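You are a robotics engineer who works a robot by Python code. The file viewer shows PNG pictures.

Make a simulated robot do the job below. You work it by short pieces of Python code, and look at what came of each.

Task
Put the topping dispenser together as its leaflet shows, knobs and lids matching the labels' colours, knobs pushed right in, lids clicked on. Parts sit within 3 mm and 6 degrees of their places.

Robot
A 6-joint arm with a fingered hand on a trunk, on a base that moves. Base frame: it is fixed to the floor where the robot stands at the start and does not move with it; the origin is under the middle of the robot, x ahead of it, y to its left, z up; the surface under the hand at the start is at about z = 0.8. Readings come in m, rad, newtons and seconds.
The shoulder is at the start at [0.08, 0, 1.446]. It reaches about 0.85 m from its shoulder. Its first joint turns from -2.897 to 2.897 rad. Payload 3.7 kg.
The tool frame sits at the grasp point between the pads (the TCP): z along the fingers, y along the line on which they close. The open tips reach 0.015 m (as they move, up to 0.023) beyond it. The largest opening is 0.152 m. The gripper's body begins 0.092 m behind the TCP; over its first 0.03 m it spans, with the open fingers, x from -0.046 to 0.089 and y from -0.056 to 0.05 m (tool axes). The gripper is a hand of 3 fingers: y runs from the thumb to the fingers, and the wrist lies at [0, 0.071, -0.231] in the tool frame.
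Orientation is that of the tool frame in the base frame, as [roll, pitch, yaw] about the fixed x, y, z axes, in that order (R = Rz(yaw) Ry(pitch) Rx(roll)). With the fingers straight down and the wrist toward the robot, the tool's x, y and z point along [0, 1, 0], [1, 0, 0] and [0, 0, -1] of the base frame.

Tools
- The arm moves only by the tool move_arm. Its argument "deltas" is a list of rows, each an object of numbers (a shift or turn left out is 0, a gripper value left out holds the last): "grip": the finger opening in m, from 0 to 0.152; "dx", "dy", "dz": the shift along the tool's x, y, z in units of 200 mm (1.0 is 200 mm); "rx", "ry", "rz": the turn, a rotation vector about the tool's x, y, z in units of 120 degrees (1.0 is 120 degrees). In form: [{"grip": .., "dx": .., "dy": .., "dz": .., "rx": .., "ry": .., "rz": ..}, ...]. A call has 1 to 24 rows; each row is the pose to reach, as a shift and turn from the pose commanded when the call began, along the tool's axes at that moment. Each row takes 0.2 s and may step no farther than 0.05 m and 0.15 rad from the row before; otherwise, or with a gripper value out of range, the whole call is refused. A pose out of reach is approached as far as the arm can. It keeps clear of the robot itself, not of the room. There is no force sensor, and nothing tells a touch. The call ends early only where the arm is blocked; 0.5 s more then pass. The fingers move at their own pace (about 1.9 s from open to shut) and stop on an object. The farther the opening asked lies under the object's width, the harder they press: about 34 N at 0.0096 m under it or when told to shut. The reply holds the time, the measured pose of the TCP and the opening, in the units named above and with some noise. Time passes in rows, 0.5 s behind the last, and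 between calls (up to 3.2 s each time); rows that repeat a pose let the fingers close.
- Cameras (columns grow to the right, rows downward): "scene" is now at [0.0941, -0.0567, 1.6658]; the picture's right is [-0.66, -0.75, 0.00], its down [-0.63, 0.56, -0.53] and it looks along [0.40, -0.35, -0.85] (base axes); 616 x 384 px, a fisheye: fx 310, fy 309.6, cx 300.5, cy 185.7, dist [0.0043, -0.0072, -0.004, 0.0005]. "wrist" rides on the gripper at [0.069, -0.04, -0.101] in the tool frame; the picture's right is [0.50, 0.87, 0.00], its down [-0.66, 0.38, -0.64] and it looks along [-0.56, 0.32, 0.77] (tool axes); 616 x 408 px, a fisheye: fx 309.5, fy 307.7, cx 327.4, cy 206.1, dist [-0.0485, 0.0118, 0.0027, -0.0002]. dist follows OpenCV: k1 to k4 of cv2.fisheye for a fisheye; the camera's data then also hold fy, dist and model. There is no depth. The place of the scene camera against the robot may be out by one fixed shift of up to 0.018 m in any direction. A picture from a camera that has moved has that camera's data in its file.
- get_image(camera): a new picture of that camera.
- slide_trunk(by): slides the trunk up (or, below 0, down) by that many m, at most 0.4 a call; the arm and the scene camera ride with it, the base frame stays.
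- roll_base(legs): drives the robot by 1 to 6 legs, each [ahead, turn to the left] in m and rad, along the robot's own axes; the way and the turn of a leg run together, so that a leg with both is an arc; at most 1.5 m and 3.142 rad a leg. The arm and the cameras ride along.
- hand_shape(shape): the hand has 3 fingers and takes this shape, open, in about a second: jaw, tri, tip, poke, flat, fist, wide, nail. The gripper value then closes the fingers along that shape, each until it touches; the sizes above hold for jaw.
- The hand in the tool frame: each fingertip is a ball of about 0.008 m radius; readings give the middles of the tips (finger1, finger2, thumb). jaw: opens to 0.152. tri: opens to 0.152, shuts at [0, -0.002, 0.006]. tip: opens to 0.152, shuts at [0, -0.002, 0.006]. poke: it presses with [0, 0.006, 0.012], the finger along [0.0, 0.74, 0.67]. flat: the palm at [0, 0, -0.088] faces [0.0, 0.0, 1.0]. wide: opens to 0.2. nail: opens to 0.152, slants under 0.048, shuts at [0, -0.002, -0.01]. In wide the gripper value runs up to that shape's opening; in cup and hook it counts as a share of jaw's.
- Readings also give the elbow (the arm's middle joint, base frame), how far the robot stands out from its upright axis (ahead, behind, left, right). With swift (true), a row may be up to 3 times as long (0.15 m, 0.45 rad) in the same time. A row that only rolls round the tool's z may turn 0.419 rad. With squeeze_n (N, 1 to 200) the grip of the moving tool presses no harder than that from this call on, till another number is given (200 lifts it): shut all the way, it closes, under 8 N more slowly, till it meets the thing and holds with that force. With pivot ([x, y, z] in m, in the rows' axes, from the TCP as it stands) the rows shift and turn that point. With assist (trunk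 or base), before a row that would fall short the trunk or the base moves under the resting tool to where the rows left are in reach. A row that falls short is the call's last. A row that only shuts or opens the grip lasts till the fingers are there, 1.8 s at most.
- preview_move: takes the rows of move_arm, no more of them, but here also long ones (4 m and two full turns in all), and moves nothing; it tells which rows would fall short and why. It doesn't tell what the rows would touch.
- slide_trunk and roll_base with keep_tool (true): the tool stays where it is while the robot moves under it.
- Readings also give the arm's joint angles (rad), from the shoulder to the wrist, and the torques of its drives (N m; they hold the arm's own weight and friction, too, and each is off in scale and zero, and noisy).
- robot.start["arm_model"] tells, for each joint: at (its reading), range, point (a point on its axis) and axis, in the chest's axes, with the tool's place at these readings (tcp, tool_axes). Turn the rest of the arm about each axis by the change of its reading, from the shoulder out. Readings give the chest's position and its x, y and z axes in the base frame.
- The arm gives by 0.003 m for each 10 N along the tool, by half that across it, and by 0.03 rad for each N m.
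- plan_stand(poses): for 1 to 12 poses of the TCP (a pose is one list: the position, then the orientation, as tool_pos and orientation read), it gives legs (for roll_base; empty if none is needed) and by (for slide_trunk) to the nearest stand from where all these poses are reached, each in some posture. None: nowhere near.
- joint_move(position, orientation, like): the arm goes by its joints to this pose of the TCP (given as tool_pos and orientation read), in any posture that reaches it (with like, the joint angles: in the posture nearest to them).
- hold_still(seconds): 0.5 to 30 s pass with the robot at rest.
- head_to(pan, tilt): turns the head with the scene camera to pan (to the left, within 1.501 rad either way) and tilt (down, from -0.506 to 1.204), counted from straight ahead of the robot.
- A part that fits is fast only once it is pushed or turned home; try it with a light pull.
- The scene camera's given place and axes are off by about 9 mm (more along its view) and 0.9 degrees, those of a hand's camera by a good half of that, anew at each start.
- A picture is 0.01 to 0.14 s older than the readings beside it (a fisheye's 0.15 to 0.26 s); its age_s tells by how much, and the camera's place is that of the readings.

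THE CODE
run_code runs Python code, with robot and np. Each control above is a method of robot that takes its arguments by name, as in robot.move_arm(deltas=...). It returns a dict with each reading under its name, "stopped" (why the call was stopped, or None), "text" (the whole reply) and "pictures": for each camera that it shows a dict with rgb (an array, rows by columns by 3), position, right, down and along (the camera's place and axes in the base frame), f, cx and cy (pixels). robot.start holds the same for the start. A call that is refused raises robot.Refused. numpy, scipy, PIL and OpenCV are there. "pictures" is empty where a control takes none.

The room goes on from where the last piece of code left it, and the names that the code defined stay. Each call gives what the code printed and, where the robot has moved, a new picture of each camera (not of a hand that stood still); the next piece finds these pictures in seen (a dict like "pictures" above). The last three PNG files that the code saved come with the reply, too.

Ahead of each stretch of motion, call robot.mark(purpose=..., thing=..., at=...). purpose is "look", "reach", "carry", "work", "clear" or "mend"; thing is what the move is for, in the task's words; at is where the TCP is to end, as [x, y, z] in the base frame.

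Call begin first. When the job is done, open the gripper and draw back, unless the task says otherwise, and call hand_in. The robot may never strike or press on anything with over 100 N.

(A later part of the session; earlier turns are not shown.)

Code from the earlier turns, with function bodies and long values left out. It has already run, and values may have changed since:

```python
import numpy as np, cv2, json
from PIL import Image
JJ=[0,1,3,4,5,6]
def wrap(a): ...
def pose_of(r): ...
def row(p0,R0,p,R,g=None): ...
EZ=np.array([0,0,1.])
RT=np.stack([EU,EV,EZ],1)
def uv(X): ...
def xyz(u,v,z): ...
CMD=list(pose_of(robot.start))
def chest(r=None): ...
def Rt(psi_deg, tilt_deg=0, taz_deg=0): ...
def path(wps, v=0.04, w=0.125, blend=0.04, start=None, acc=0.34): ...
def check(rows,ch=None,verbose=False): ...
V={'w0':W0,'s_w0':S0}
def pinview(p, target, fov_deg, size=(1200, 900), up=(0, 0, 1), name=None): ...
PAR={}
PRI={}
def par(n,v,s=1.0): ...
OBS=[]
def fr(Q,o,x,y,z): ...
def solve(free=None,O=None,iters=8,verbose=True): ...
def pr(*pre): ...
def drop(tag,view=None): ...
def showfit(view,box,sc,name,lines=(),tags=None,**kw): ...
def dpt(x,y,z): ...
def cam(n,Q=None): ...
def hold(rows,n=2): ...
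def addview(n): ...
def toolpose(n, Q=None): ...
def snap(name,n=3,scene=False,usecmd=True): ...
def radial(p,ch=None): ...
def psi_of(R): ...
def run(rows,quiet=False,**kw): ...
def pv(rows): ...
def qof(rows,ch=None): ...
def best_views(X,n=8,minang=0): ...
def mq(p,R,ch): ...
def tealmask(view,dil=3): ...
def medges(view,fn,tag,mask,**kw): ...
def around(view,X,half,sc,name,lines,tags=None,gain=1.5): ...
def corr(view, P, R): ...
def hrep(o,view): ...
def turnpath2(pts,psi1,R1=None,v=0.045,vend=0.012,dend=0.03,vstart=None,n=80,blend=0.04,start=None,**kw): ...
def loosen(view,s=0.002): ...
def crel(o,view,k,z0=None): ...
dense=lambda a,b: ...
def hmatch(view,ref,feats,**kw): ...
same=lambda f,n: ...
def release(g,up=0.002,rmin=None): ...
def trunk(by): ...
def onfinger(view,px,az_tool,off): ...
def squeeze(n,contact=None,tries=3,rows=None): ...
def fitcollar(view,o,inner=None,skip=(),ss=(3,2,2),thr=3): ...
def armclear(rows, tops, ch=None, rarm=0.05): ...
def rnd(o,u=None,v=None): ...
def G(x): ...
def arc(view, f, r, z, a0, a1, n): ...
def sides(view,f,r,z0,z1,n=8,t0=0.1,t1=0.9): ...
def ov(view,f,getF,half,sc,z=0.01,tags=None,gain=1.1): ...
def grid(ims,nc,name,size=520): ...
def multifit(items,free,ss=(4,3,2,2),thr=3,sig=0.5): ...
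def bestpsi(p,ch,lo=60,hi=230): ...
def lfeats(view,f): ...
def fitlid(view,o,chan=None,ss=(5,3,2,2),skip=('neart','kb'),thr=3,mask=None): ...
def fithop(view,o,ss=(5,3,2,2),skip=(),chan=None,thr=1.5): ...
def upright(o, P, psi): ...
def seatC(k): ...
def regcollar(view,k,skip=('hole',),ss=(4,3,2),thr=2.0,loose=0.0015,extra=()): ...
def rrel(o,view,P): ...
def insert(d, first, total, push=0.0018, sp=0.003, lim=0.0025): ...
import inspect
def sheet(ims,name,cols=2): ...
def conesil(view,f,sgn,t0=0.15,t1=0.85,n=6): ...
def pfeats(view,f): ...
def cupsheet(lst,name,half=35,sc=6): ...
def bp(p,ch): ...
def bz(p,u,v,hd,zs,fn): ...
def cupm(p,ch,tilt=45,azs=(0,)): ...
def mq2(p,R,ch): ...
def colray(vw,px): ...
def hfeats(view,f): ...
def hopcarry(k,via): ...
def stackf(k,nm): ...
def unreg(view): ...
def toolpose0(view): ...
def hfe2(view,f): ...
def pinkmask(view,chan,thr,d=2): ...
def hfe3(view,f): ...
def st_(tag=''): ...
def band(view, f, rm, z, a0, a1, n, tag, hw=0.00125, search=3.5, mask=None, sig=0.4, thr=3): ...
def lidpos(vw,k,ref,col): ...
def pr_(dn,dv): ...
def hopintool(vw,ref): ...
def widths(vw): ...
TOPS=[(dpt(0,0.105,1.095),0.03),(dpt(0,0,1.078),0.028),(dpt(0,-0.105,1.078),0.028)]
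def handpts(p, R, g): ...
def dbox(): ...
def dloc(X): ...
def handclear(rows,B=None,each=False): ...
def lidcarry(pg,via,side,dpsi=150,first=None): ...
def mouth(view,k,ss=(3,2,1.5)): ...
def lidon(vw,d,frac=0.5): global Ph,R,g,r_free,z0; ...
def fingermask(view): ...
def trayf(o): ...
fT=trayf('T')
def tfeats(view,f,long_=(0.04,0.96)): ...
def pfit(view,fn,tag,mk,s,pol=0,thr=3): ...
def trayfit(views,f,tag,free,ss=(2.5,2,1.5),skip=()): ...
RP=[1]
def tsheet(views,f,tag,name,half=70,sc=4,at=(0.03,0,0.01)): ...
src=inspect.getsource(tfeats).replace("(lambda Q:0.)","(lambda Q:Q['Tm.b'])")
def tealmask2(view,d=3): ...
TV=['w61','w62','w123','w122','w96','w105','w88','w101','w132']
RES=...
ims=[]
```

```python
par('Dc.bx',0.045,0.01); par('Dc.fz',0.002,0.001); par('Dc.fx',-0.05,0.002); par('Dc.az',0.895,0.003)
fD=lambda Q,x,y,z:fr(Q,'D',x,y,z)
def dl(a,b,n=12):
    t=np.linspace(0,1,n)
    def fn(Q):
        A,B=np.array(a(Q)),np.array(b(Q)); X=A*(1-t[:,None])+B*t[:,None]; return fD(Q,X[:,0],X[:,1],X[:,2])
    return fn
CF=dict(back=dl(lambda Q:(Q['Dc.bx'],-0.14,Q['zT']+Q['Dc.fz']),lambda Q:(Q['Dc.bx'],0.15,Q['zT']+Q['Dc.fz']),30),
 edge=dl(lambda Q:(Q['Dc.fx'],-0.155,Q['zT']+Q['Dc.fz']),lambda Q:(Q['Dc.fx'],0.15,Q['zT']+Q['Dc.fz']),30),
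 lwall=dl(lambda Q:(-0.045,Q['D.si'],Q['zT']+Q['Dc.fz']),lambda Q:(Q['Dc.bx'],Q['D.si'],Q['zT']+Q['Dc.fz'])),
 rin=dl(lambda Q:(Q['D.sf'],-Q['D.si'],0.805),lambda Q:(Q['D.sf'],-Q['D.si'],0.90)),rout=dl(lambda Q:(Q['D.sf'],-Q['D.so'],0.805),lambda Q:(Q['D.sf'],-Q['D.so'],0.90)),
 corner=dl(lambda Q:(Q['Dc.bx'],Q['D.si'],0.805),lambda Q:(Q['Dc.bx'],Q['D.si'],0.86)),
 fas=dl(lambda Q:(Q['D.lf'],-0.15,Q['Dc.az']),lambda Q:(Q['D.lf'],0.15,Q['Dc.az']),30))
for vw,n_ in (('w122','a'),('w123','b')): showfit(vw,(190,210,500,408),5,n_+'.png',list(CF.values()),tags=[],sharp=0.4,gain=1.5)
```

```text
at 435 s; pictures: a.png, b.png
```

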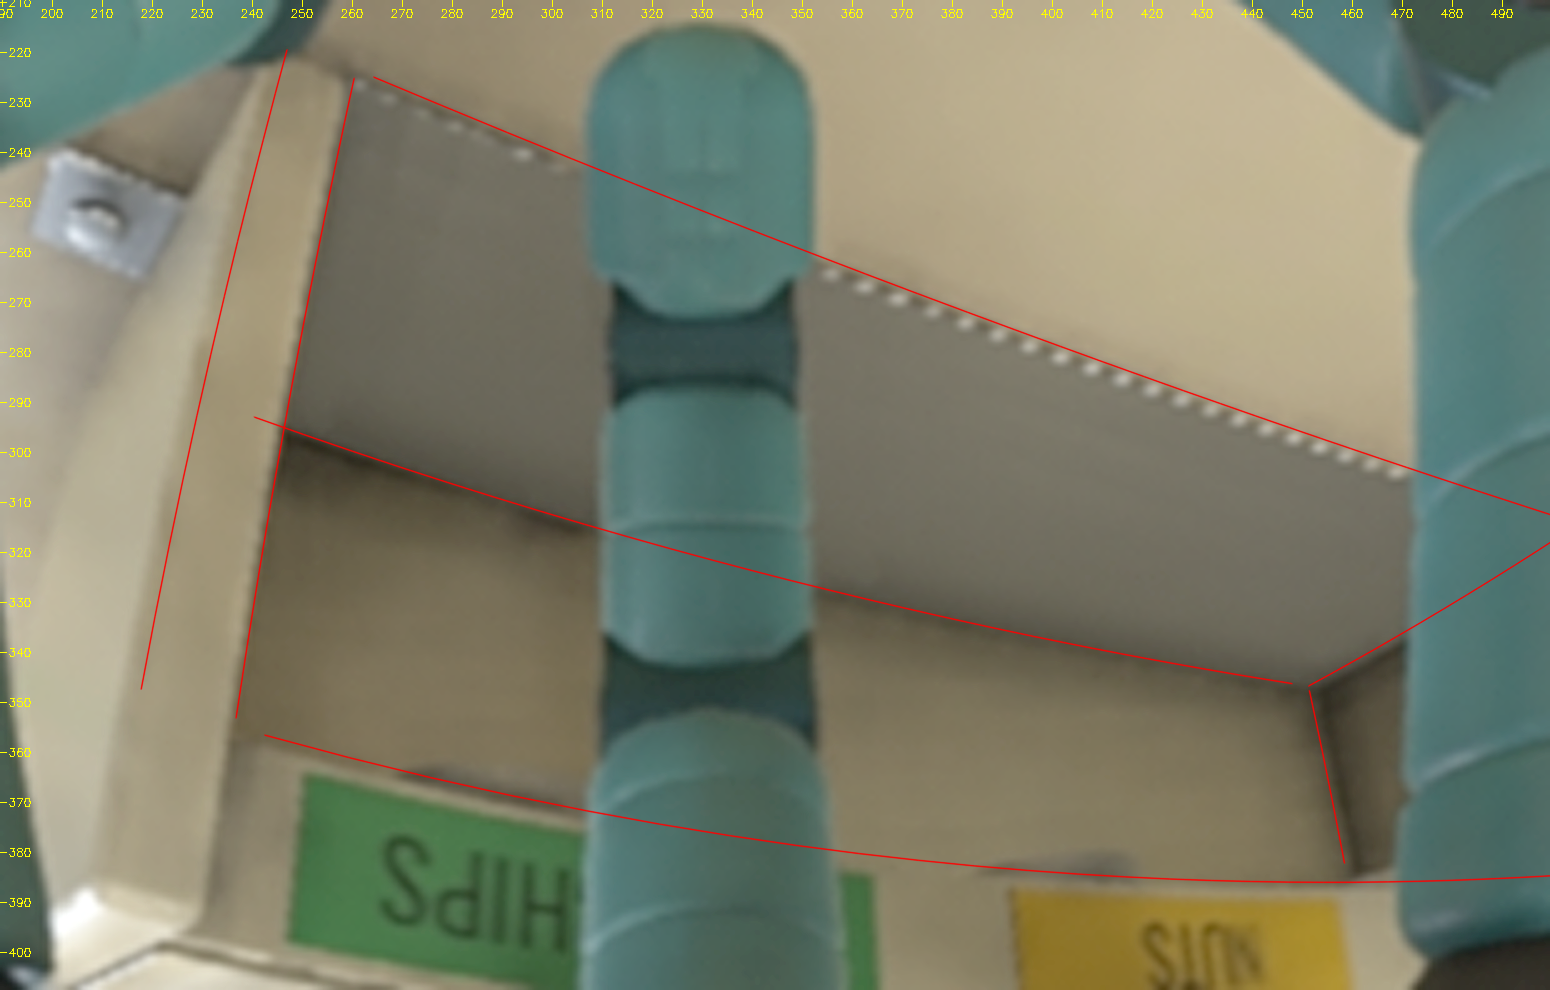

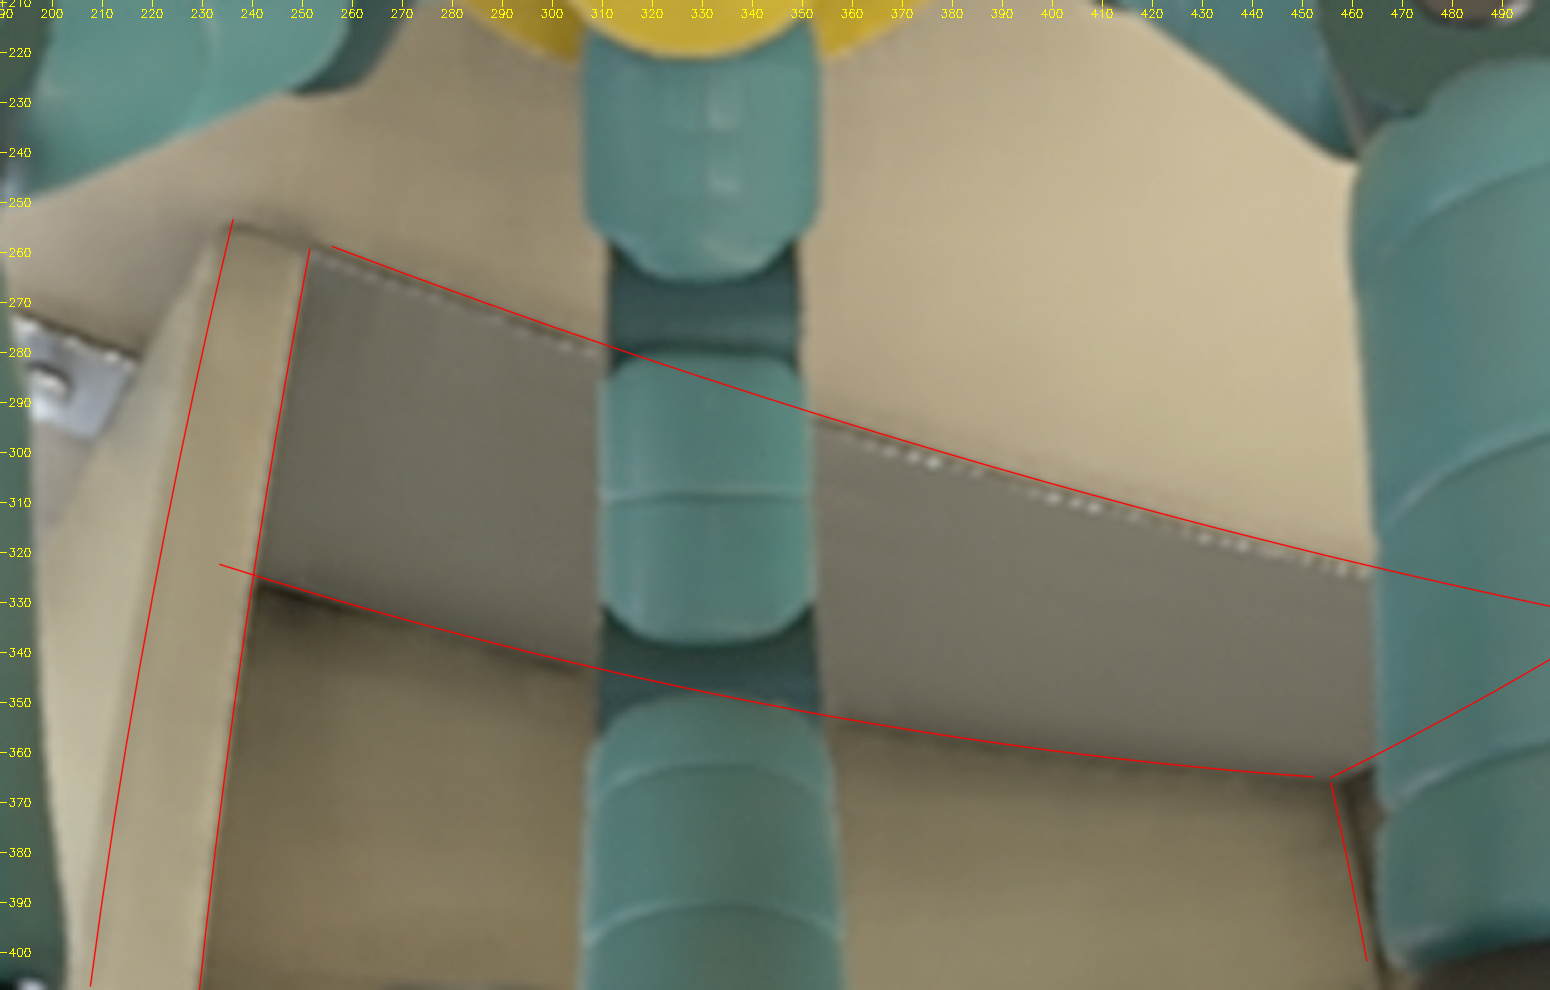

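```python
print({k:round(v,4) for k,v in PAR.items() if not ('.' in k)})
def rndz(o):
    par(o+'.z',0,0.005)
    def f(Q,x,y,z):
        x,y,z=np.broadcast_arrays(x,y,z); return np.stack([Q[o+'.u']+x,Q[o+'.v']+y,Q['zT']+Q[o+'.z']+z],-1)@RT.T
    return f
gc={o:rndz(o) for o in ('c1','c2','c3')}
for o in gc: print(o,best_views(gc[o](PAR,0.,0.,0.01),14))
```

```text
{'wt0': np.float64(-0.0021), 'wr0': np.float64(-0.0071), 'wt1': np.float64(-0.001), 'wr1': np.float64(0.0004), 'wt2': np.float64(0.0037), 'wr2': np.float64(0.0106), 'st0': np.float64(0.0006), 'sr0': np.float64(0.0029), 'st1': np.float64(-0.0078), 'sr1': np.float64(0.0006), 'st2': np.float64(-0.0037), 'sr2': np.float64(-0.0002), 'zT': np.float64(0.8016), 'sc0': np.float64(0.0076), 'sc1': np.float64(-0.0005), 'sc2': np.float64(0.0071)}
c1 [(0.18, 'w110', [185.0, 238.0], -65, 38), (0.202, 'w109', [199.0, 198.0], -66, 46), (0.216, 'w0', [274.0, 57.0], 99, 75), (0.317, 'w5', [575.0, 160.0], -85, 21), (0.317, 'w7', [575.0, 160.0], -85, 21), (0.317, 'w8', [575.0, 160.0], -85, 21), (0.318, 'w6', [575.0, 160.0], -85, 21), (0.334, 'w9', [550.0, 134.0], -85, 28), (0.338, 'w4', [550.0, 136.0], -86, 28), (0.379, 'w1', [392.0, 85.0], -108, 63), (0.393, 'w69', [313.0, 380.0], -48, 17), (0.395, 'w99', [476.0, 284.0], -36, 29), (0.408, 'w98', [471.0, 265.0], -36, 33), (0.412, 'w68', [310.0, 348.0], -48, 23)]
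c2 [(0.238, 'w104', [455.0, 147.0], -23, 53), (0.254, 'w99', [313.0, 209.0], -72, 49), (0.263, 'w103', [442.0, 125.0], -22, 58), (0.263, 'w69', [142.0, 291.0], -84, 26), (0.276, 'w98', [313.0, 186.0], -72, 53), (0.288, 'w68', [158.0, 250.0], -84, 34), (0.33, 'w0', [412.0, 250.0], 157, 39), (0.343, 'w5', [403.0, 297.0], -129, 20), (0.344, 'w6', [403.0, 297.0], -129, 20), (0.344, 'w7', [403.0, 297.0], -129, 20), (0.344, 'w8', [403.0, 297.0], -129, 20), (0.359, 'w9', [391.0, 267.0], -129, 26), (0.363, 'w4', [393.0, 268.0], -129, 26), (0.372, 'w75', [193.0, 353.0], -77, 18)]
c3 [(0.243, 'w104', [111.0, 43.0], -153, 52), (0.269, 'w103', [132.0, 31.0], -154, 56), (0.334, 'w99', [52.0, 141.0], -141, 35), (0.353, 'w98', [68.0, 127.0], -141, 39), (0.474, 'w74', [252.0, 357.0], -125, 20), (0.494, 'w97', [131.0, 51.0], -142, 55), (0.55, 'w0', [495.0, 316.0], 170, 22), (0.551, 'w5', [306.0, 367.0], -151, 12), (0.551, 'w7', [306.0, 367.0], -151, 12), (0.551, 'w8', [306.0, 367.0], -151, 12), (0.552, 'w6', [306.0, 367.0], -151, 12), (0.561, 'w9', [301.0, 347.0], -151, 16), (0.564, 'w4', [304.0, 347.0], -150, 16), (0.613, 'w85', [84.0, 261.0], -113, 24)]
at 435 s; pictures: none, as the robot has not moved
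```

```python
ims=[]
for vw in ('s_w97','s_w41','s_w40','s_w96','s_w25','s_w0'):
    r_=V[vw]['r']; q_=np.array(r_['joint angles'],float); P_,R_=pose_of(r_); Wc=P_+R_@np.array([0,0.071,-0.231]); C=cam(vw)
    a=Wc-C['position']; dist=np.linalg.norm(a); a/=dist; im,m=pinview(C,Wc,np.degrees(2*np.arctan(0.16/dist)),size=(560,560)); im=np.ascontiguousarray((255*(im/255.)**0.7).astype(np.uint8))
    r2=np.cross(a,EZ); r2/=np.linalg.norm(r2); d2=np.cross(a,r2); f_=280/(0.16/dist)
    pp=lambda X:(int(280+f_*((X-C['position'])@r2)/((X-C['position'])@a)),int(280+f_*((X-C['position'])@d2)/((X-C['position'])@a)))
    for rr in (0.04,0.05,0.06): cv2.circle(im,(280,280),int(f_*rr/dist),(255,255,0),1)
    cv2.line(im,(280,280),pp(Wc+R_[:,1]*0.08),(255,0,0),1); cv2.line(im,(280,280),pp(P_),(0,0,255),1)
    cv2.putText(im,'%s psi_rel %d q5 %.2f'%(vw,np.degrees(wrap(np.radians(psi_of(R_)-radial(P_,chest(r_))))),q_[4]),(5,20),0,0.6,(255,0,0),2); ims.append(Image.fromarray(im))
sheet(ims,'a.png',3)
```

```text
at 435 s; pictures: a.png
```

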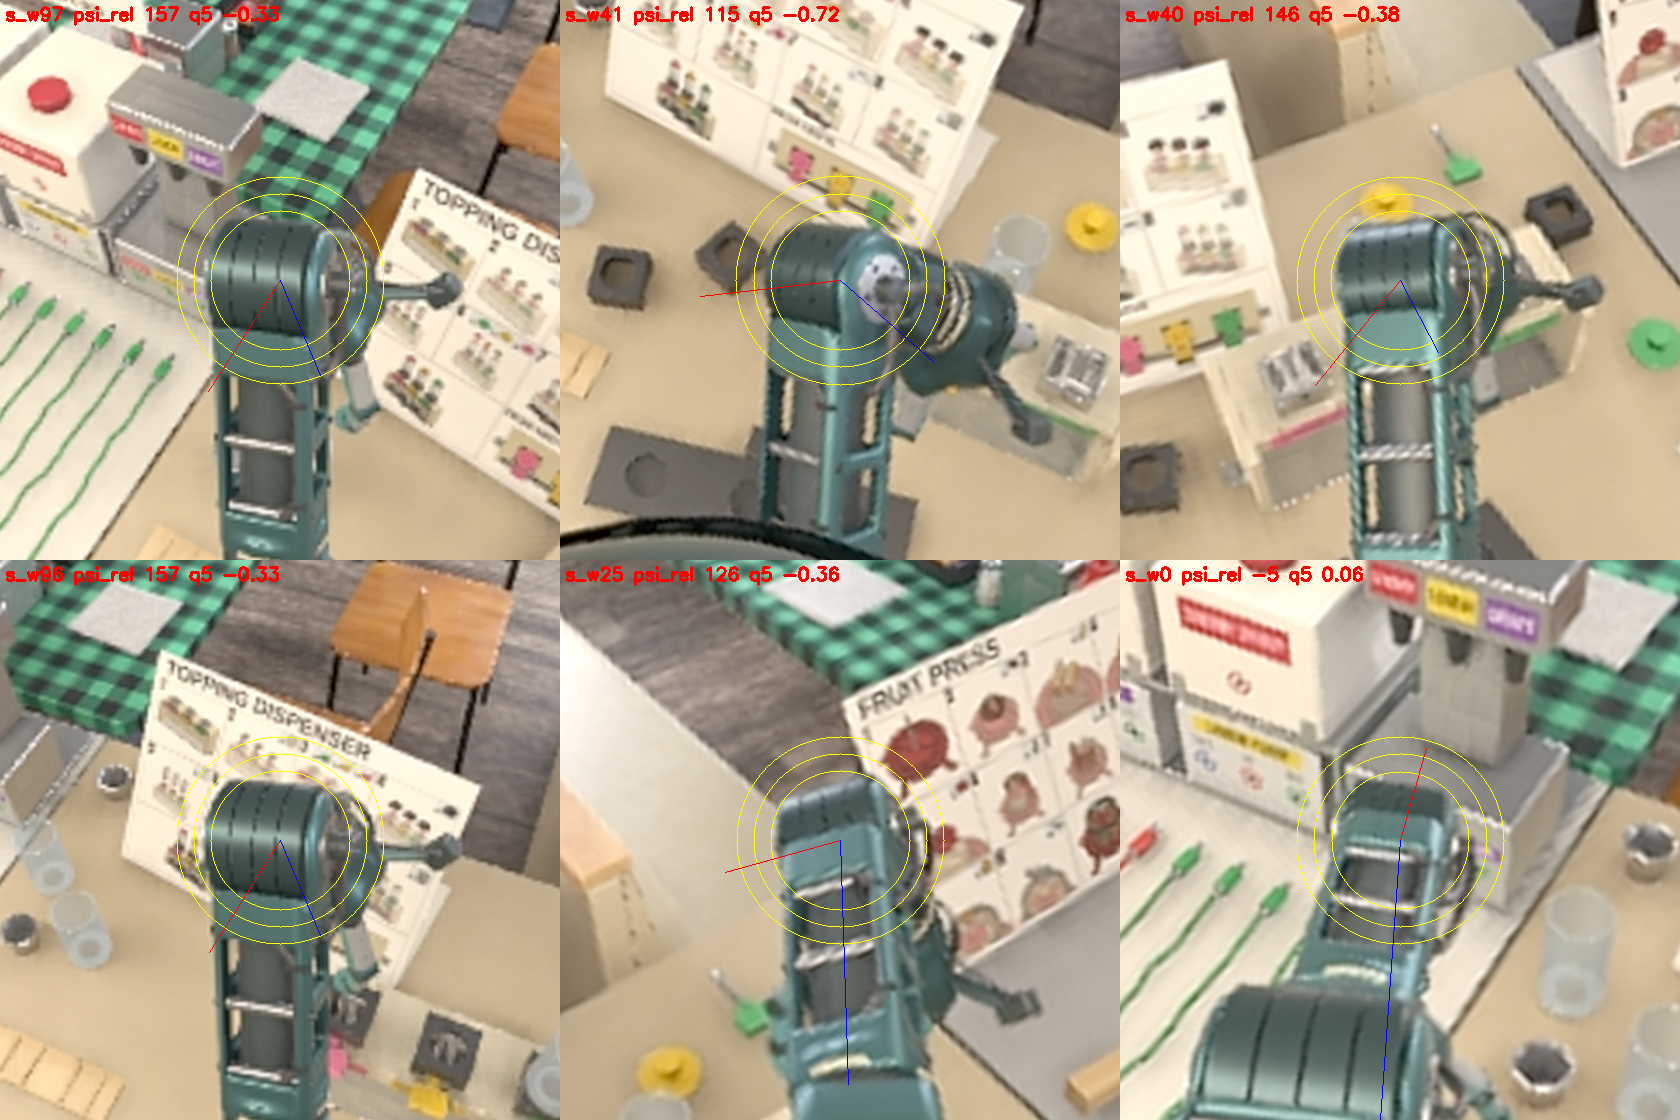

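```python
def handpts(p,R,g,rs=None):
    out=[]; rs=[g/2+0.0085]*3 if rs is None else rs
    for a,r in zip((30,150,270),rs):
        kr=np.interp(r,[0.008,0.014,0.026,0.047,0.085],[0.047,0.0505,0.058,0.0685,0.08]); kz=np.interp(r,[0.008,0.014,0.026,0.047,0.085],[-0.044,-0.046,-0.049,-0.053,-0.056]); dr=r+np.interp(r,[0.008,0.047],[0.015,0.008])
        e=np.array([np.cos(np.radians(a)),np.sin(np.radians(a)),0]); K=[e*r+[0,0,0.006],e*dr+[0,0,-0.019],e*kr+[0,0,kz],e*0.036+[0,0,-0.092]]
        for i in range(3):
            for t in np.linspace(0,1,5): out.append(np.r_[K[i]*(1-t)+K[i+1]*t,0.008+0.0025*min(1,i+t)])
    for z in (-0.098,-0.11,-0.125,-0.14):
        for a in np.radians(np.arange(0,360,15)): out.append([0.044*np.cos(a),0.044*np.sin(a),z,0.006])
    for rr in (0.05,0.062,0.075): out.append([0.866*rr,-0.5*rr,-0.108,0.010])
    for rr in (0.073,0.094):
        for l in (-0.007,0.007):
            for z in (-0.096,-0.114): out.append([0.866*rr+0.5*l,-0.5*rr+0.866*l,z,0.005])
    out+=[[0,0.026,-0.177,0.045],[0,0.071,-0.231,0.05]]
    out=np.array(out); return p+out[:,:3]@R.T,out[:,3]
aT=np.degrees(PAR['T.a']); pT=fT(PAR,0.0662,0.,0.); pT[2]=0.8205; psi=aT-180; print(uv(pT),psi,mq(pT,Rt(psi),chest()),handclear([(pT+EZ*z,Rt(psi),0.05) for z in (0,0.01,0.02,0.03,0.04,0.06,0.1)],each=True))
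rows=hold(turnpath2([xyz(0.60,-0.49,1.125),xyz(0.50,-0.44,1.02),xyz(0.49,-0.33,0.93),xyz(0.515,-0.255,0.89),pT+EZ*0.032],psi,Rt(psi),g1=0.05,t0=0.0,t1=0.92,m=0.08,v=0.045,vend=0.012,dend=0.03,vstart=0.02,blend=0.06,w=0.142),2); print(check(rows)); r_=pv(rows)
print(handclear(rows,each=True),armclear(rows,TOPS))
for (p,R_,g_),q_ in list(zip(rows,qof(rows)))[::3]: print(uv(p).round(3),round(psi_of(R_)),np.degrees(np.arccos(-R_[2,2])).round(0),q_[JJ].round(2))
```

```text
[ 0.5515 -0.2473  0.8205] -170.31954431912058 0.9 [(13.0, 39, 0), (13.0, 39, 0), (13.0, 39, 0), (13.0, 39, 0), (13.0, 39, 0), (14.3, 39, 0), (18.1, 37, 3)]
psi 100.4 -> -170.3 max tilt 46.0
rows 44 min margin 0.11 max joint step 0.17 lowest elbow 1.13 end q [ 1.32 -0.22  1.73  0.65 -1.2   1.94]
True
preview: would fall short: row 15, 16, 17, 18, 19, 20, 21, 22, 23, 24 (row 15: joint 6 at its end (1 is at the shoulder); short by 0.011 m and 2.705 rad; another posture of the arm reaches the last pose; with assist the robot looks for a place from which the rows are in reach)
fingertips at the last pose, as now bent (base frame): [[0.439, -0.419, 0.847], [0.445, -0.378, 0.847], [0.477, -0.402, 0.847]]
[(15.1, 0, 11), (15.2, 15, 11), (15.3, 15, 11), (15.5, 15, 11), (15.5, 15, 11), (15.7, 15, 11), (19.2, 15, 11), (24.8, 15, 11), (31.8, 15, 11), (39.6, 16, 11), (47.9, 16, 11), (57.1, 17, 11), (67.3, 17, 11), (78.8, 18, 11), (87.5, 9, 8), (89.7, 9, 8), (91.9, 9, 8), (94.2, 9, 8), (96.4, 9, 8), (98.6, 9, 8), (97.6, 0, 6), (96.3, 0, 6), (95.4, 0, 6), (94.8, 0, 6), (94.8, 0, 6), (95.3, 0, 6), (96.3, 0, 6), (96.0, 150, 5), (92.8, 150, 5), (89.7, 150, 5), (85.5, 148, 5), (80.1, 148, 5), (74.1, 148, 5), (67.8, 148, 5), (61.2, 39, 3), (51.3, 39, 3), (42.1, 39, 3), (32.2, 39, 3), (24.8, 39, 3), (16.5, 148, 3), (13.7, 148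, 3), (13.0, 39, 0), (13.0, 39, 0), (13.0, 39, 0)] (0.055, array([ 0.5515, -0.2473,  0.8525]), array([ 0.6829, -0.2793,  1.095 ]))
[ 0.678 -0.488  1.124] 99 0.0 [ 1.22  0.64  1.6  -0.38 -1.63 -2.67]
[ 0.644 -0.489  1.124] 80 0.0 [ 1.24  0.62  1.63 -0.55 -1.75 -2.46]
[ 0.608 -0.487  1.119] 58 8.0 [ 1.26  0.51  1.78 -0.72 -1.84 -2.16]
[ 0.581 -0.479  1.102] 38 23.0 [ 1.26  0.33  1.97 -0.81 -1.83 -1.77]
[ 0.557 -0.468  1.08 ] 20 36.0 [ 1.27  0.16  2.07 -0.8  -1.83 -1.31]
[ 0.531 -0.455  1.052] 3 44.0 [ 1.31  0.03  2.11 -0.67 -1.86 -0.86]
[ 0.51  -0.435  1.023] -19 46.0 [ 1.4  -0.06  2.13 -0.43 -1.9  -0.47]
[ 0.498 -0.408  0.995] -49 46.0 [ 1.49 -0.15  2.14 -0.14 -1.88 -0.13]
[ 0.494 -0.378  0.97 ] -81 43.0 [ 1.6  -0.22  2.12  0.17 -1.85  0.16]
[ 0.493 -0.348  0.946] -106 37.0 [ 1.69 -0.26  2.07  0.44 -1.82  0.44]
[ 0.496 -0.318  0.925] -123 27.0 [ 1.73 -0.27  2.    0.64 -1.79  0.79]
[ 0.503 -0.292  0.91 ] -139 12.0 [ 1.66 -0.22  1.93  0.72 -1.76  1.25]
[ 0.515 -0.265  0.892] -160 0.0 [ 1.52 -0.22  1.88  0.69 -1.56  1.72]
[ 0.546 -0.248  0.858] -170 0.0 [ 1.34 -0.23  1.76  0.65 -1.23  1.93]
[ 0.552 -0.247  0.852] -170 0.0 [ 1.32 -0.22  1.73  0.65 -1.2   1.94]
at 435 s; pictures: scene, wrist
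```

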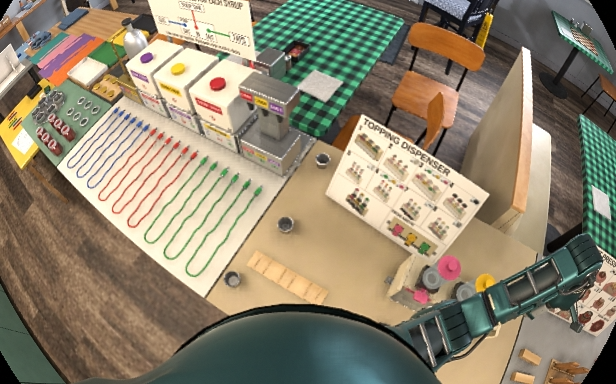

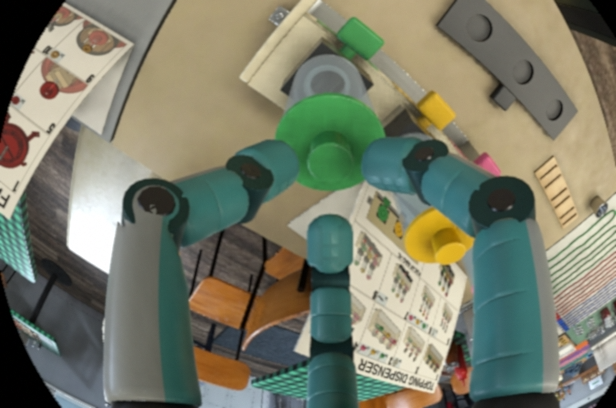

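```python
def rowsof(P0,R0,rows):
    out=[]; prev=np.zeros(3)
    for x in rows:
        d=row(P0,R0,*x); rv=np.array([d.get('rx',0),d.get('ry',0),d.get('rz',0)])*np.radians(120); a=np.linalg.norm(rv)
        if a>1e-6:
            rv=min((rv/a*(a+2*np.pi*k) for k in (-1,0,1)),key=lambda c:np.linalg.norm(c-prev))
        prev=rv; d['rx'],d['ry'],d['rz']=[float(c) for c in rv/np.radians(120)]; out.append(d)
    return out
def pv(rows):
    idx=np.unique(np.round(np.linspace(0,len(rows)-1,min(24,len(rows)))).astype(int)); rs=rowsof(CMD[0],CMD[1],[(p,R_) for p,R_,g in rows])
    r=robot.preview_move(deltas=[rs[i] for i in idx]); print('preview:',r['text'][:300]); return r
r_=pv(rows)
st0=(CMD[0],CMD[1])
for ch_ in np.array_split(np.arange(len(rows)),int(np.ceil(len(rows)/24))):
    rs=rowsof(*st0,[rows[i] for i in ch_]); rv=np.array([[d['rx'],d['ry'],d['rz']] for d in rs])*np.radians(120); print(np.linalg.norm(rv,axis=1).max(),np.linalg.norm(np.diff(rv,axis=0),axis=1).max()); st0=rows[ch_[-1]][:2]
```

```text
preview: every row is in reach
fingertips at the last pose, as now bent (base frame): [[0.439, -0.419, 0.847], [0.445, -0.378, 0.847], [0.477, -0.402, 0.847]]
2.7197267666544227 0.15104793833980126
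2.1361667138403764 0.1461022575884811
at 435 s; pictures: scene, wrist
```

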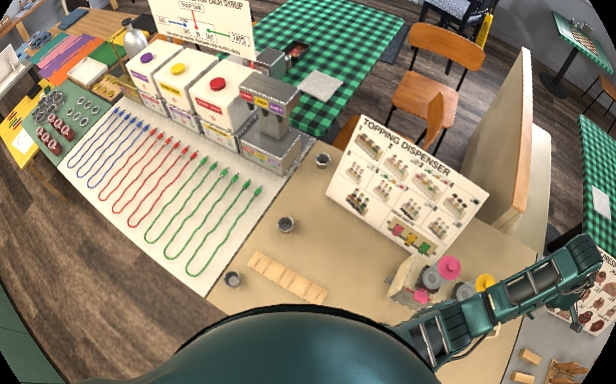

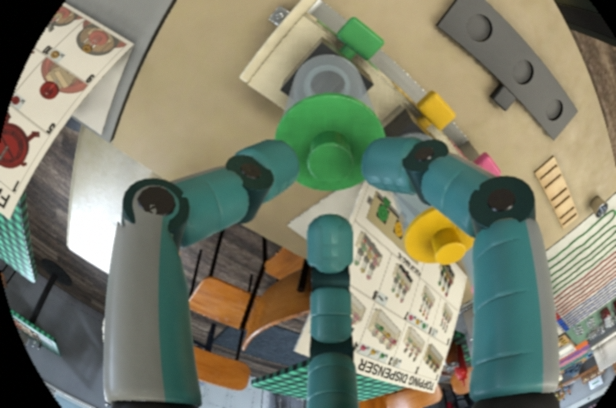

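```python
from scipy.interpolate import PchipInterpolator
ch=chest(); cA=ch[0],ch[1]
def column_dist(X):
    Y=(X-ch[0])@ch[1]; return np.hypot(np.maximum(Y[:,0]+0.06,0),np.maximum(np.abs(Y[:,1])-0.13,0)).min()
def trayoutline(P,R):
    xs=np.r_[np.linspace(0.0264,0.1064,9),np.full(30,0.1064),np.linspace(0.1064,0.0264,9),np.full(30,0.0264)]; ys=np.r_[np.full(9,0.1565),np.linspace(0.1565,-0.1565,30),np.full(9,-0.1565),np.linspace(-0.1565,0.1565,30)]
    return P+np.stack([ys,xs,np.full(len(xs),0.016)],1)@R.T
def turnplan(K,n=70):
    # K rows: s, u, v, z, tray angle, nose-up tilt
    K=np.array(K); s=np.linspace(0,K[-1,0],n); Y=PchipInterpolator(K[:,0],K[:,1:])(s)
    return [xyz(*y[:3]) for y in Y],[Rt(y[3]-180,y[4],y[3]-180) for y in Y]
aD=180+np.degrees(PAR['D.a']); pe=uv(dpt(-0.168,0,0))
K=[(0,0.5515,-0.2473,0.8205,aT,0),(0.6,0.550,-0.2485,0.829,aT,1),(1.6,0.522,-0.285,0.832,aT+10,3),(3,0.49,-0.345,0.830,50,6),(4.5,0.452,-0.398,0.829,90,8),(5.7,0.428,-0.412,0.829,122,8),(7,0.44,-0.398,0.829,155,6),(8,0.475,-0.385,0.828,175,4),(8.8,pe[0],pe[1],0.827,aD,3)]
ps,Rs=turnplan(K)
for p,R_ in list(zip(ps,Rs))[::3]+[(ps[-1],Rs[-1])]:
    X=trayoutline(p,R_); Y=dloc(X); inv=np.abs(Y[:,1])<0.18
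    print(uv(p).round(3),'a %.0f'%(psi_of(R_)%360-180+360*(psi_of(R_)%360<180)),'m',mq(p,R_,ch),'to walls %.0f'%((-0.05-Y[inv,0].max())*1000),'column %.0f'%(column_dist(X)*1000),'vmax %.3f'%(X@RT)[:,1].max(),'hand',handclear([(p,R_,0.035)])[0])
```

```text
[ 0.552 -0.247  0.82 ] a 10 m 0.9 to walls 80 column 173 vmax -0.097 hand (13.0, 149, 3)
[ 0.551 -0.248  0.827] a 10 m 0.88 to walls 81 column 172 vmax -0.098 hand (12.8, 145, 3)
[ 0.548 -0.251  0.83 ] a 10 m 0.86 to walls 83 column 168 vmax -0.101 hand (14.2, 145, 3)
[ 0.537 -0.264  0.831] a 14 m 0.76 to walls 84 column 151 vmax -0.119 hand (23.9, 145, 3)
[ 0.524 -0.282  0.832] a 19 m 0.65 to walls 83 column 127 vmax -0.143 hand (26.2, 151, 6)
[ 0.514 -0.298  0.832] a 25 m 0.55 to walls 76 column 100 vmax -0.167 hand (23.9, 149, 6)
[ 0.506 -0.315  0.831] a 33 m 0.45 to walls 64 column 64 vmax -0.198 hand (22.8, 149, 6)
[ 0.497 -0.332  0.83 ] a 42 m 0.35 to walls 50 column 46 vmax -0.234 hand (24.0, 151, 6)
[ 0.488 -0.347  0.83 ] a 51 m 0.27 to walls 38 column 64 vmax -0.272 hand (28.9, 151, 6)
[ 0.479 -0.363  0.83 ] a 61 m 0.2 to walls 29 column 73 vmax -0.312 hand (37.8, 151, 6)
[ 0.469 -0.378  0.829] a 72 m 0.15 to walls 23 column 98 vmax -0.356 hand (50.8, 151, 6)
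[ 0.459 -0.391  0.829] a 82 m 0.11 to walls 22 column 131 vmax -0.398 hand (67.7, 151, 6)
[ 0.45  -0.4    0.829] a 92 m 0.08 to walls 20 column 163 vmax -0.421 hand (87.5, 151, 6)
[ 0.44  -0.406  0.829] a 103 m 0.07 to walls 15 column 193 vmax -0.399 hand (110.6, 150, 6)
[ 0.431 -0.41   0.829] a 113 m 0.08 to walls 14 column 221 vmax -0.376 hand (132.2, 151, 3)
[ 0.428 -0.412  0.829] a 123 m 0.1 to walls 14 column 236 vmax -0.350 hand (138.0, 9, 6)
[ 0.43  -0.41   0.829] a 133 m 0.12 to walls 15 column 241 vmax -0.323 hand (138.7, 9, 6)
[ 0.433 -0.405  0.829] a 143 m 0.14 to walls 19 column 240 vmax -0.297 hand (136.5, 153, 8)
[ 0.438 -0.399  0.829] a 152 m 0.17 to walls 27 column 237 vmax -0.274 hand (124.3, 153, 8)
[ 0.446 -0.394  0.829] a 161 m 0.2 to walls 35 column 234 vmax -0.255 hand (110.6, 153, 8)
[ 0.46  -0.388  0.828] a 170 m 0.23 to walls 40 column 235 vmax -0.239 hand (91.4, 153, 8)
[ 0.476 -0.385  0.828] a 175 m 0.25 to walls 37 column 241 vmax -0.231 hand (71.9, 153, 8)
[ 0.494 -0.384  0.828] a 178 m 0.25 to walls 27 column 253 vmax -0.228 hand (52.0, 153, 8)
[ 0.514 -0.383  0.827] a 180 m 0.26 to walls 11 column 270 vmax -0.227 hand (30.2, 153, 8)
[ 0.514 -0.383  0.827] a 180 m 0.26 to walls 11 column 270 vmax -0.227 hand (30.2, 153, 8)
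at 435 s; pictures: none, as the robot has not moved
```

```python
rows=hold(turnpath2([xyz(0.60,-0.49,1.125),xyz(0.50,-0.44,1.02),xyz(0.49,-0.33,0.93),xyz(0.515,-0.255,0.89),pT+EZ*0.032],psi,Rt(psi),g1=0.05,t0=0.0,t1=0.9,m=0.08,v=0.045,vend=0.010,dend=0.03,vstart=0.02,blend=0.06,w=0.139),2); assert check(rows); r_=pv(rows); assert 'every row' in r_['text']
print(handclear(rows))
robot.mark(purpose='reach',thing='tray',at=[float(x) for x in pT])
run(rows); snap('w134',scene=True,usecmd=False); addview('w134')
showfit('w134',(120,0,540,330),3,'a.png',list(tfeats('w134',fT).values()),tags=[],sharp=0.4,gain=1.4);
```

```text
psi 100.4 -> -170.3 max tilt 46.0
rows 45 min margin 0.09 max joint step 0.16 lowest elbow 1.13 end q [ 1.32 -0.22  1.73  0.65 -1.2   1.94]
preview: every row is in reach
fingertips at the last pose, as now bent (base frame): [[0.439, -0.419, 0.847], [0.445, -0.378, 0.847], [0.477, -0.402, 0.847]]
((13.0, 39, 0), 42)
t 444.3 uvz [ 0.5507 -0.2488  0.8525] psi -170.4 zdir [-0.003  0.001 -1.   ] w 0.0484 stopped None
   meas-cmd mm [-0.8 -1.4  0. ] deg [ 0.03  0.16 -0.09] q [1.323, -0.222, 0.0, 1.73, 0.644, -1.204, 1.936] tq [0.63, 3.12, -0.52, 4.4, 0.49, 0.22, -0.12] chest z 1.4747
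   tips [[0.0282, 0.0157, 0.0059], [-0.0286, 0.0166, 0.0062], [0.0001, -0.0329, 0.006]]
at 444 s; pictures: scene, wrist, a.png
```

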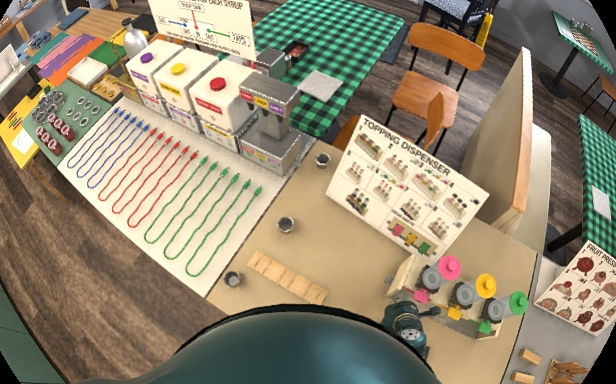

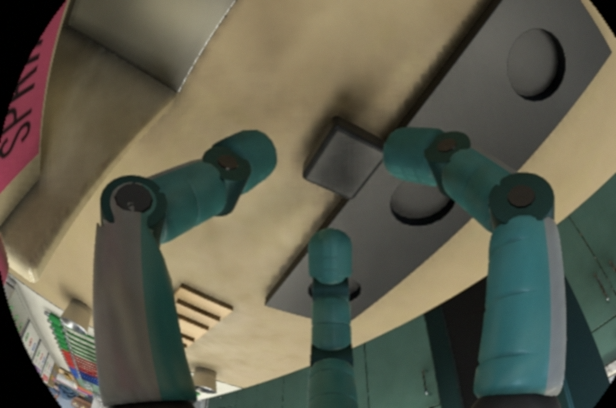

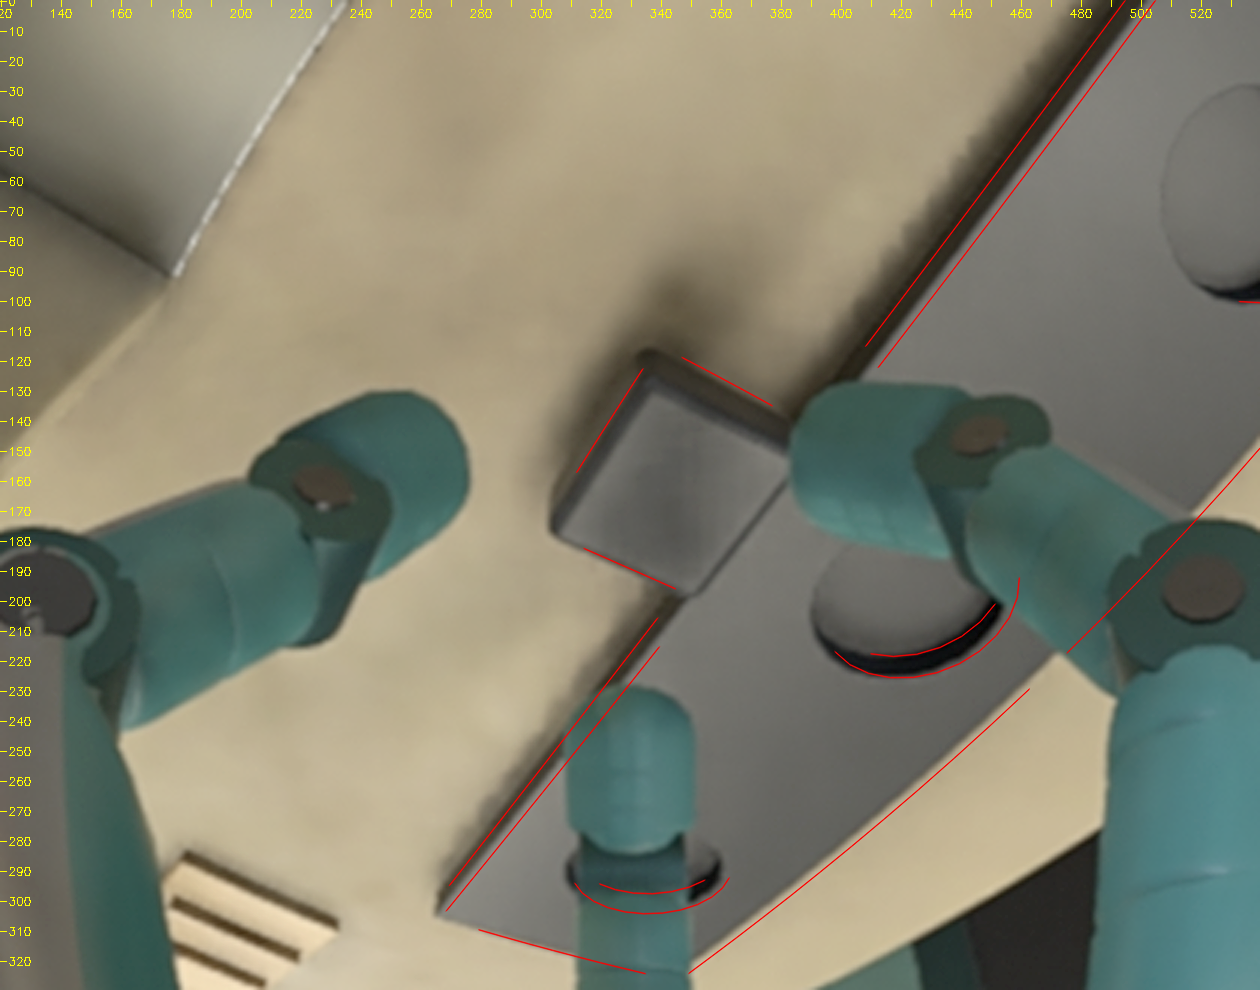

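```python
sv0=dict(PAR)
def fmask(view,d=3):
    a=V[view]['rgb'].astype(float); m=(a[...,1]>1.12*a[...,0])&(a[...,2]>1.1*a[...,0])&(a[...,1]>25)
    m=cv2.morphologyEx(m.astype(np.uint8),cv2.MORPH_OPEN,np.ones((3,3),np.uint8)); m=cv2.morphologyEx(m,cv2.MORPH_CLOSE,np.ones((25,25),np.uint8))
    return cv2.dilate(m,np.ones((2*d+1,2*d+1),np.uint8))>0
TV2=TV+['w134']; PRI['Tm.t']=(0.012,0.004)
trayfit(['w134'],fT,'Tf',lambda n:n in('T.u','T.v','T.a'),ss=(4,3,2)); print('w134 only',PAR['T.u'],PAR['T.v'],PAR['T.a'])
trayfit(TV2,fT,'Tf',lambda n:n.split('.')[0] in ['T','Tm']+TV2,ss=(3,2,2,1.5)); pr('Tm.'); print(PAR['T.u'],PAR['T.v'],PAR['T.a']); pr('w134.')
showfit('w134',(220,0,616,330),3,'a.png',list(tfeats('w134',fT).values()),tags=['Tf'],sharp=0.4,gain=1.4);
```

```text
rms 1.18 n 112
  off w134 Tf [-1.7 -1.3]
  off w134 Tf [0.2 0.6 1.2 0.6 1.6]
w134 only 0.48780595549374783 -0.25728098095597873 0.16636327868674672
rms 0.8 n 986
  off w105 Tf [1.4 1.4 1.5 1.4 1.4 1.4]
  off w101 Tf [-0.8 -1.  -1.  -1.1 -1.  -1.1]
  off w101 Tf [-0.2  1.6  1.6]
  off w132 Tf [-0.6 -0.7  1.   0.8  1.1 -1. ]
Tm.hl=30.8(0.1)  Tm.hw=17.0(0.1)  Tm.hz=19.0(0.4)  Tm.hz0=4.8(0.4)  Tm.rr=20.6(0.1)  Tm.rd=6.8(0.1)  Tm.rx=0.2(0.1)  Tm.t=12.9(0.4)  Tm.ha=39.8(0.1)  Tm.hb=155.8(0.2)  Tm.p=104.9(0.2)  Tm.b=4.1(0.4)
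0.48631461563914063 -0.25799242989986204 0.16853402076431045
w134.t0=-1.0(0.3)  w134.r0=-0.1(0.8)  w134.t1=-0.6(0.3)  w134.r1=1.2(1.2)  w134.t2=0.5(0.3)  w134.r2=1.7(0.8)
at 444 s; pictures: a.png
```

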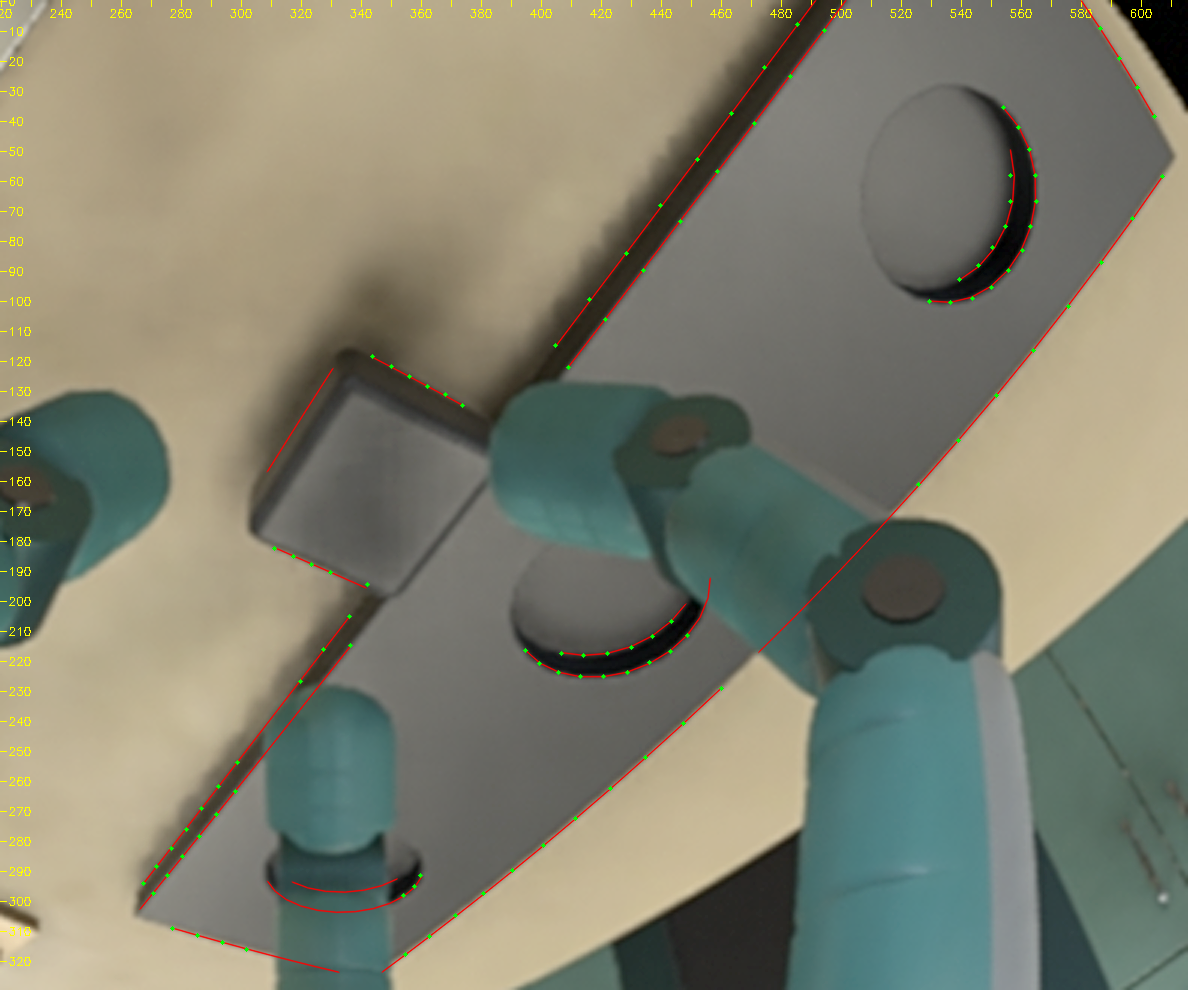

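```python
aT=np.degrees(PAR['T.a']); pT=fT(PAR,0.0662,0.,0.); pT[2]=0.8203; psi=aT-180
P_,R_=corr('w134',pT,Rt(psi)); print(uv(pT),uv(P_)); P_=pT+(P_-pT)*0.7
run(hold(path([(P_+EZ*0.02,R_,None,0.01),(P_,R_,None,0.008)],blend=0.005),1)); snap('w135',usecmd=False); addview('w135')
trayfit(['w135'],fT,'Tf',lambda n:n.split('.')[0]=='w135',ss=(3,2,1.5)); pr('w135.')
def tipsin(view,f):
    P,R=toolpose(view); O=f(PAR,0.,0.,0.); A=np.stack([f(PAR,*e)-O for e in np.eye(3)],1); T_=np.array(V[view]['r']['fingertips'])
    print('tips in its frame mm',np.round((P+T_@R.T-O)@A*1000,1).tolist())
tipsin('w135',fT)
showfit('w135',(220,60,520,300),4,'a.png',list(tfeats('w135',fT).values()),tags=['Tf'],sharp=0.4,gain=1.4);
```

```text
[ 0.5516 -0.2469  0.8203] [ 0.5518 -0.2459  0.82  ]
t 446.1 uvz [ 0.5529 -0.248   0.8207] psi -170.4 zdir [-0.003  0.001 -1.   ] w 0.0484 stopped None
   meas-cmd mm [ 1.2 -1.8  0.6] deg [ 0.07  0.32 -0.18] q [1.316, -0.197, 0.0, 1.585, 0.677, -1.105, 1.861] tq [0.83, 2.83, -0.51, 4.01, 0.38, 0.06, -0.07] chest z 1.4747
   tips [[0.0282, 0.0157, 0.0059], [-0.0286, 0.0166, 0.0062], [0.0001, -0.0329, 0.006]]
rms 0.57 n 89
w135.t0=-0.8(0.1)  w135.r0=0.0(0.7)  w135.t1=0.0(0.1)  w135.r1=1.3(1.1)  w135.t2=-0.4(0.1)  w135.r2=1.0(0.6)
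tips in its frame mm [[51.1, -27.8, 13.1], [50.3, 29.0, 12.9], [99.7, 0.2, 12.9]]
at 446 s; pictures: scene, wrist, a.png
```

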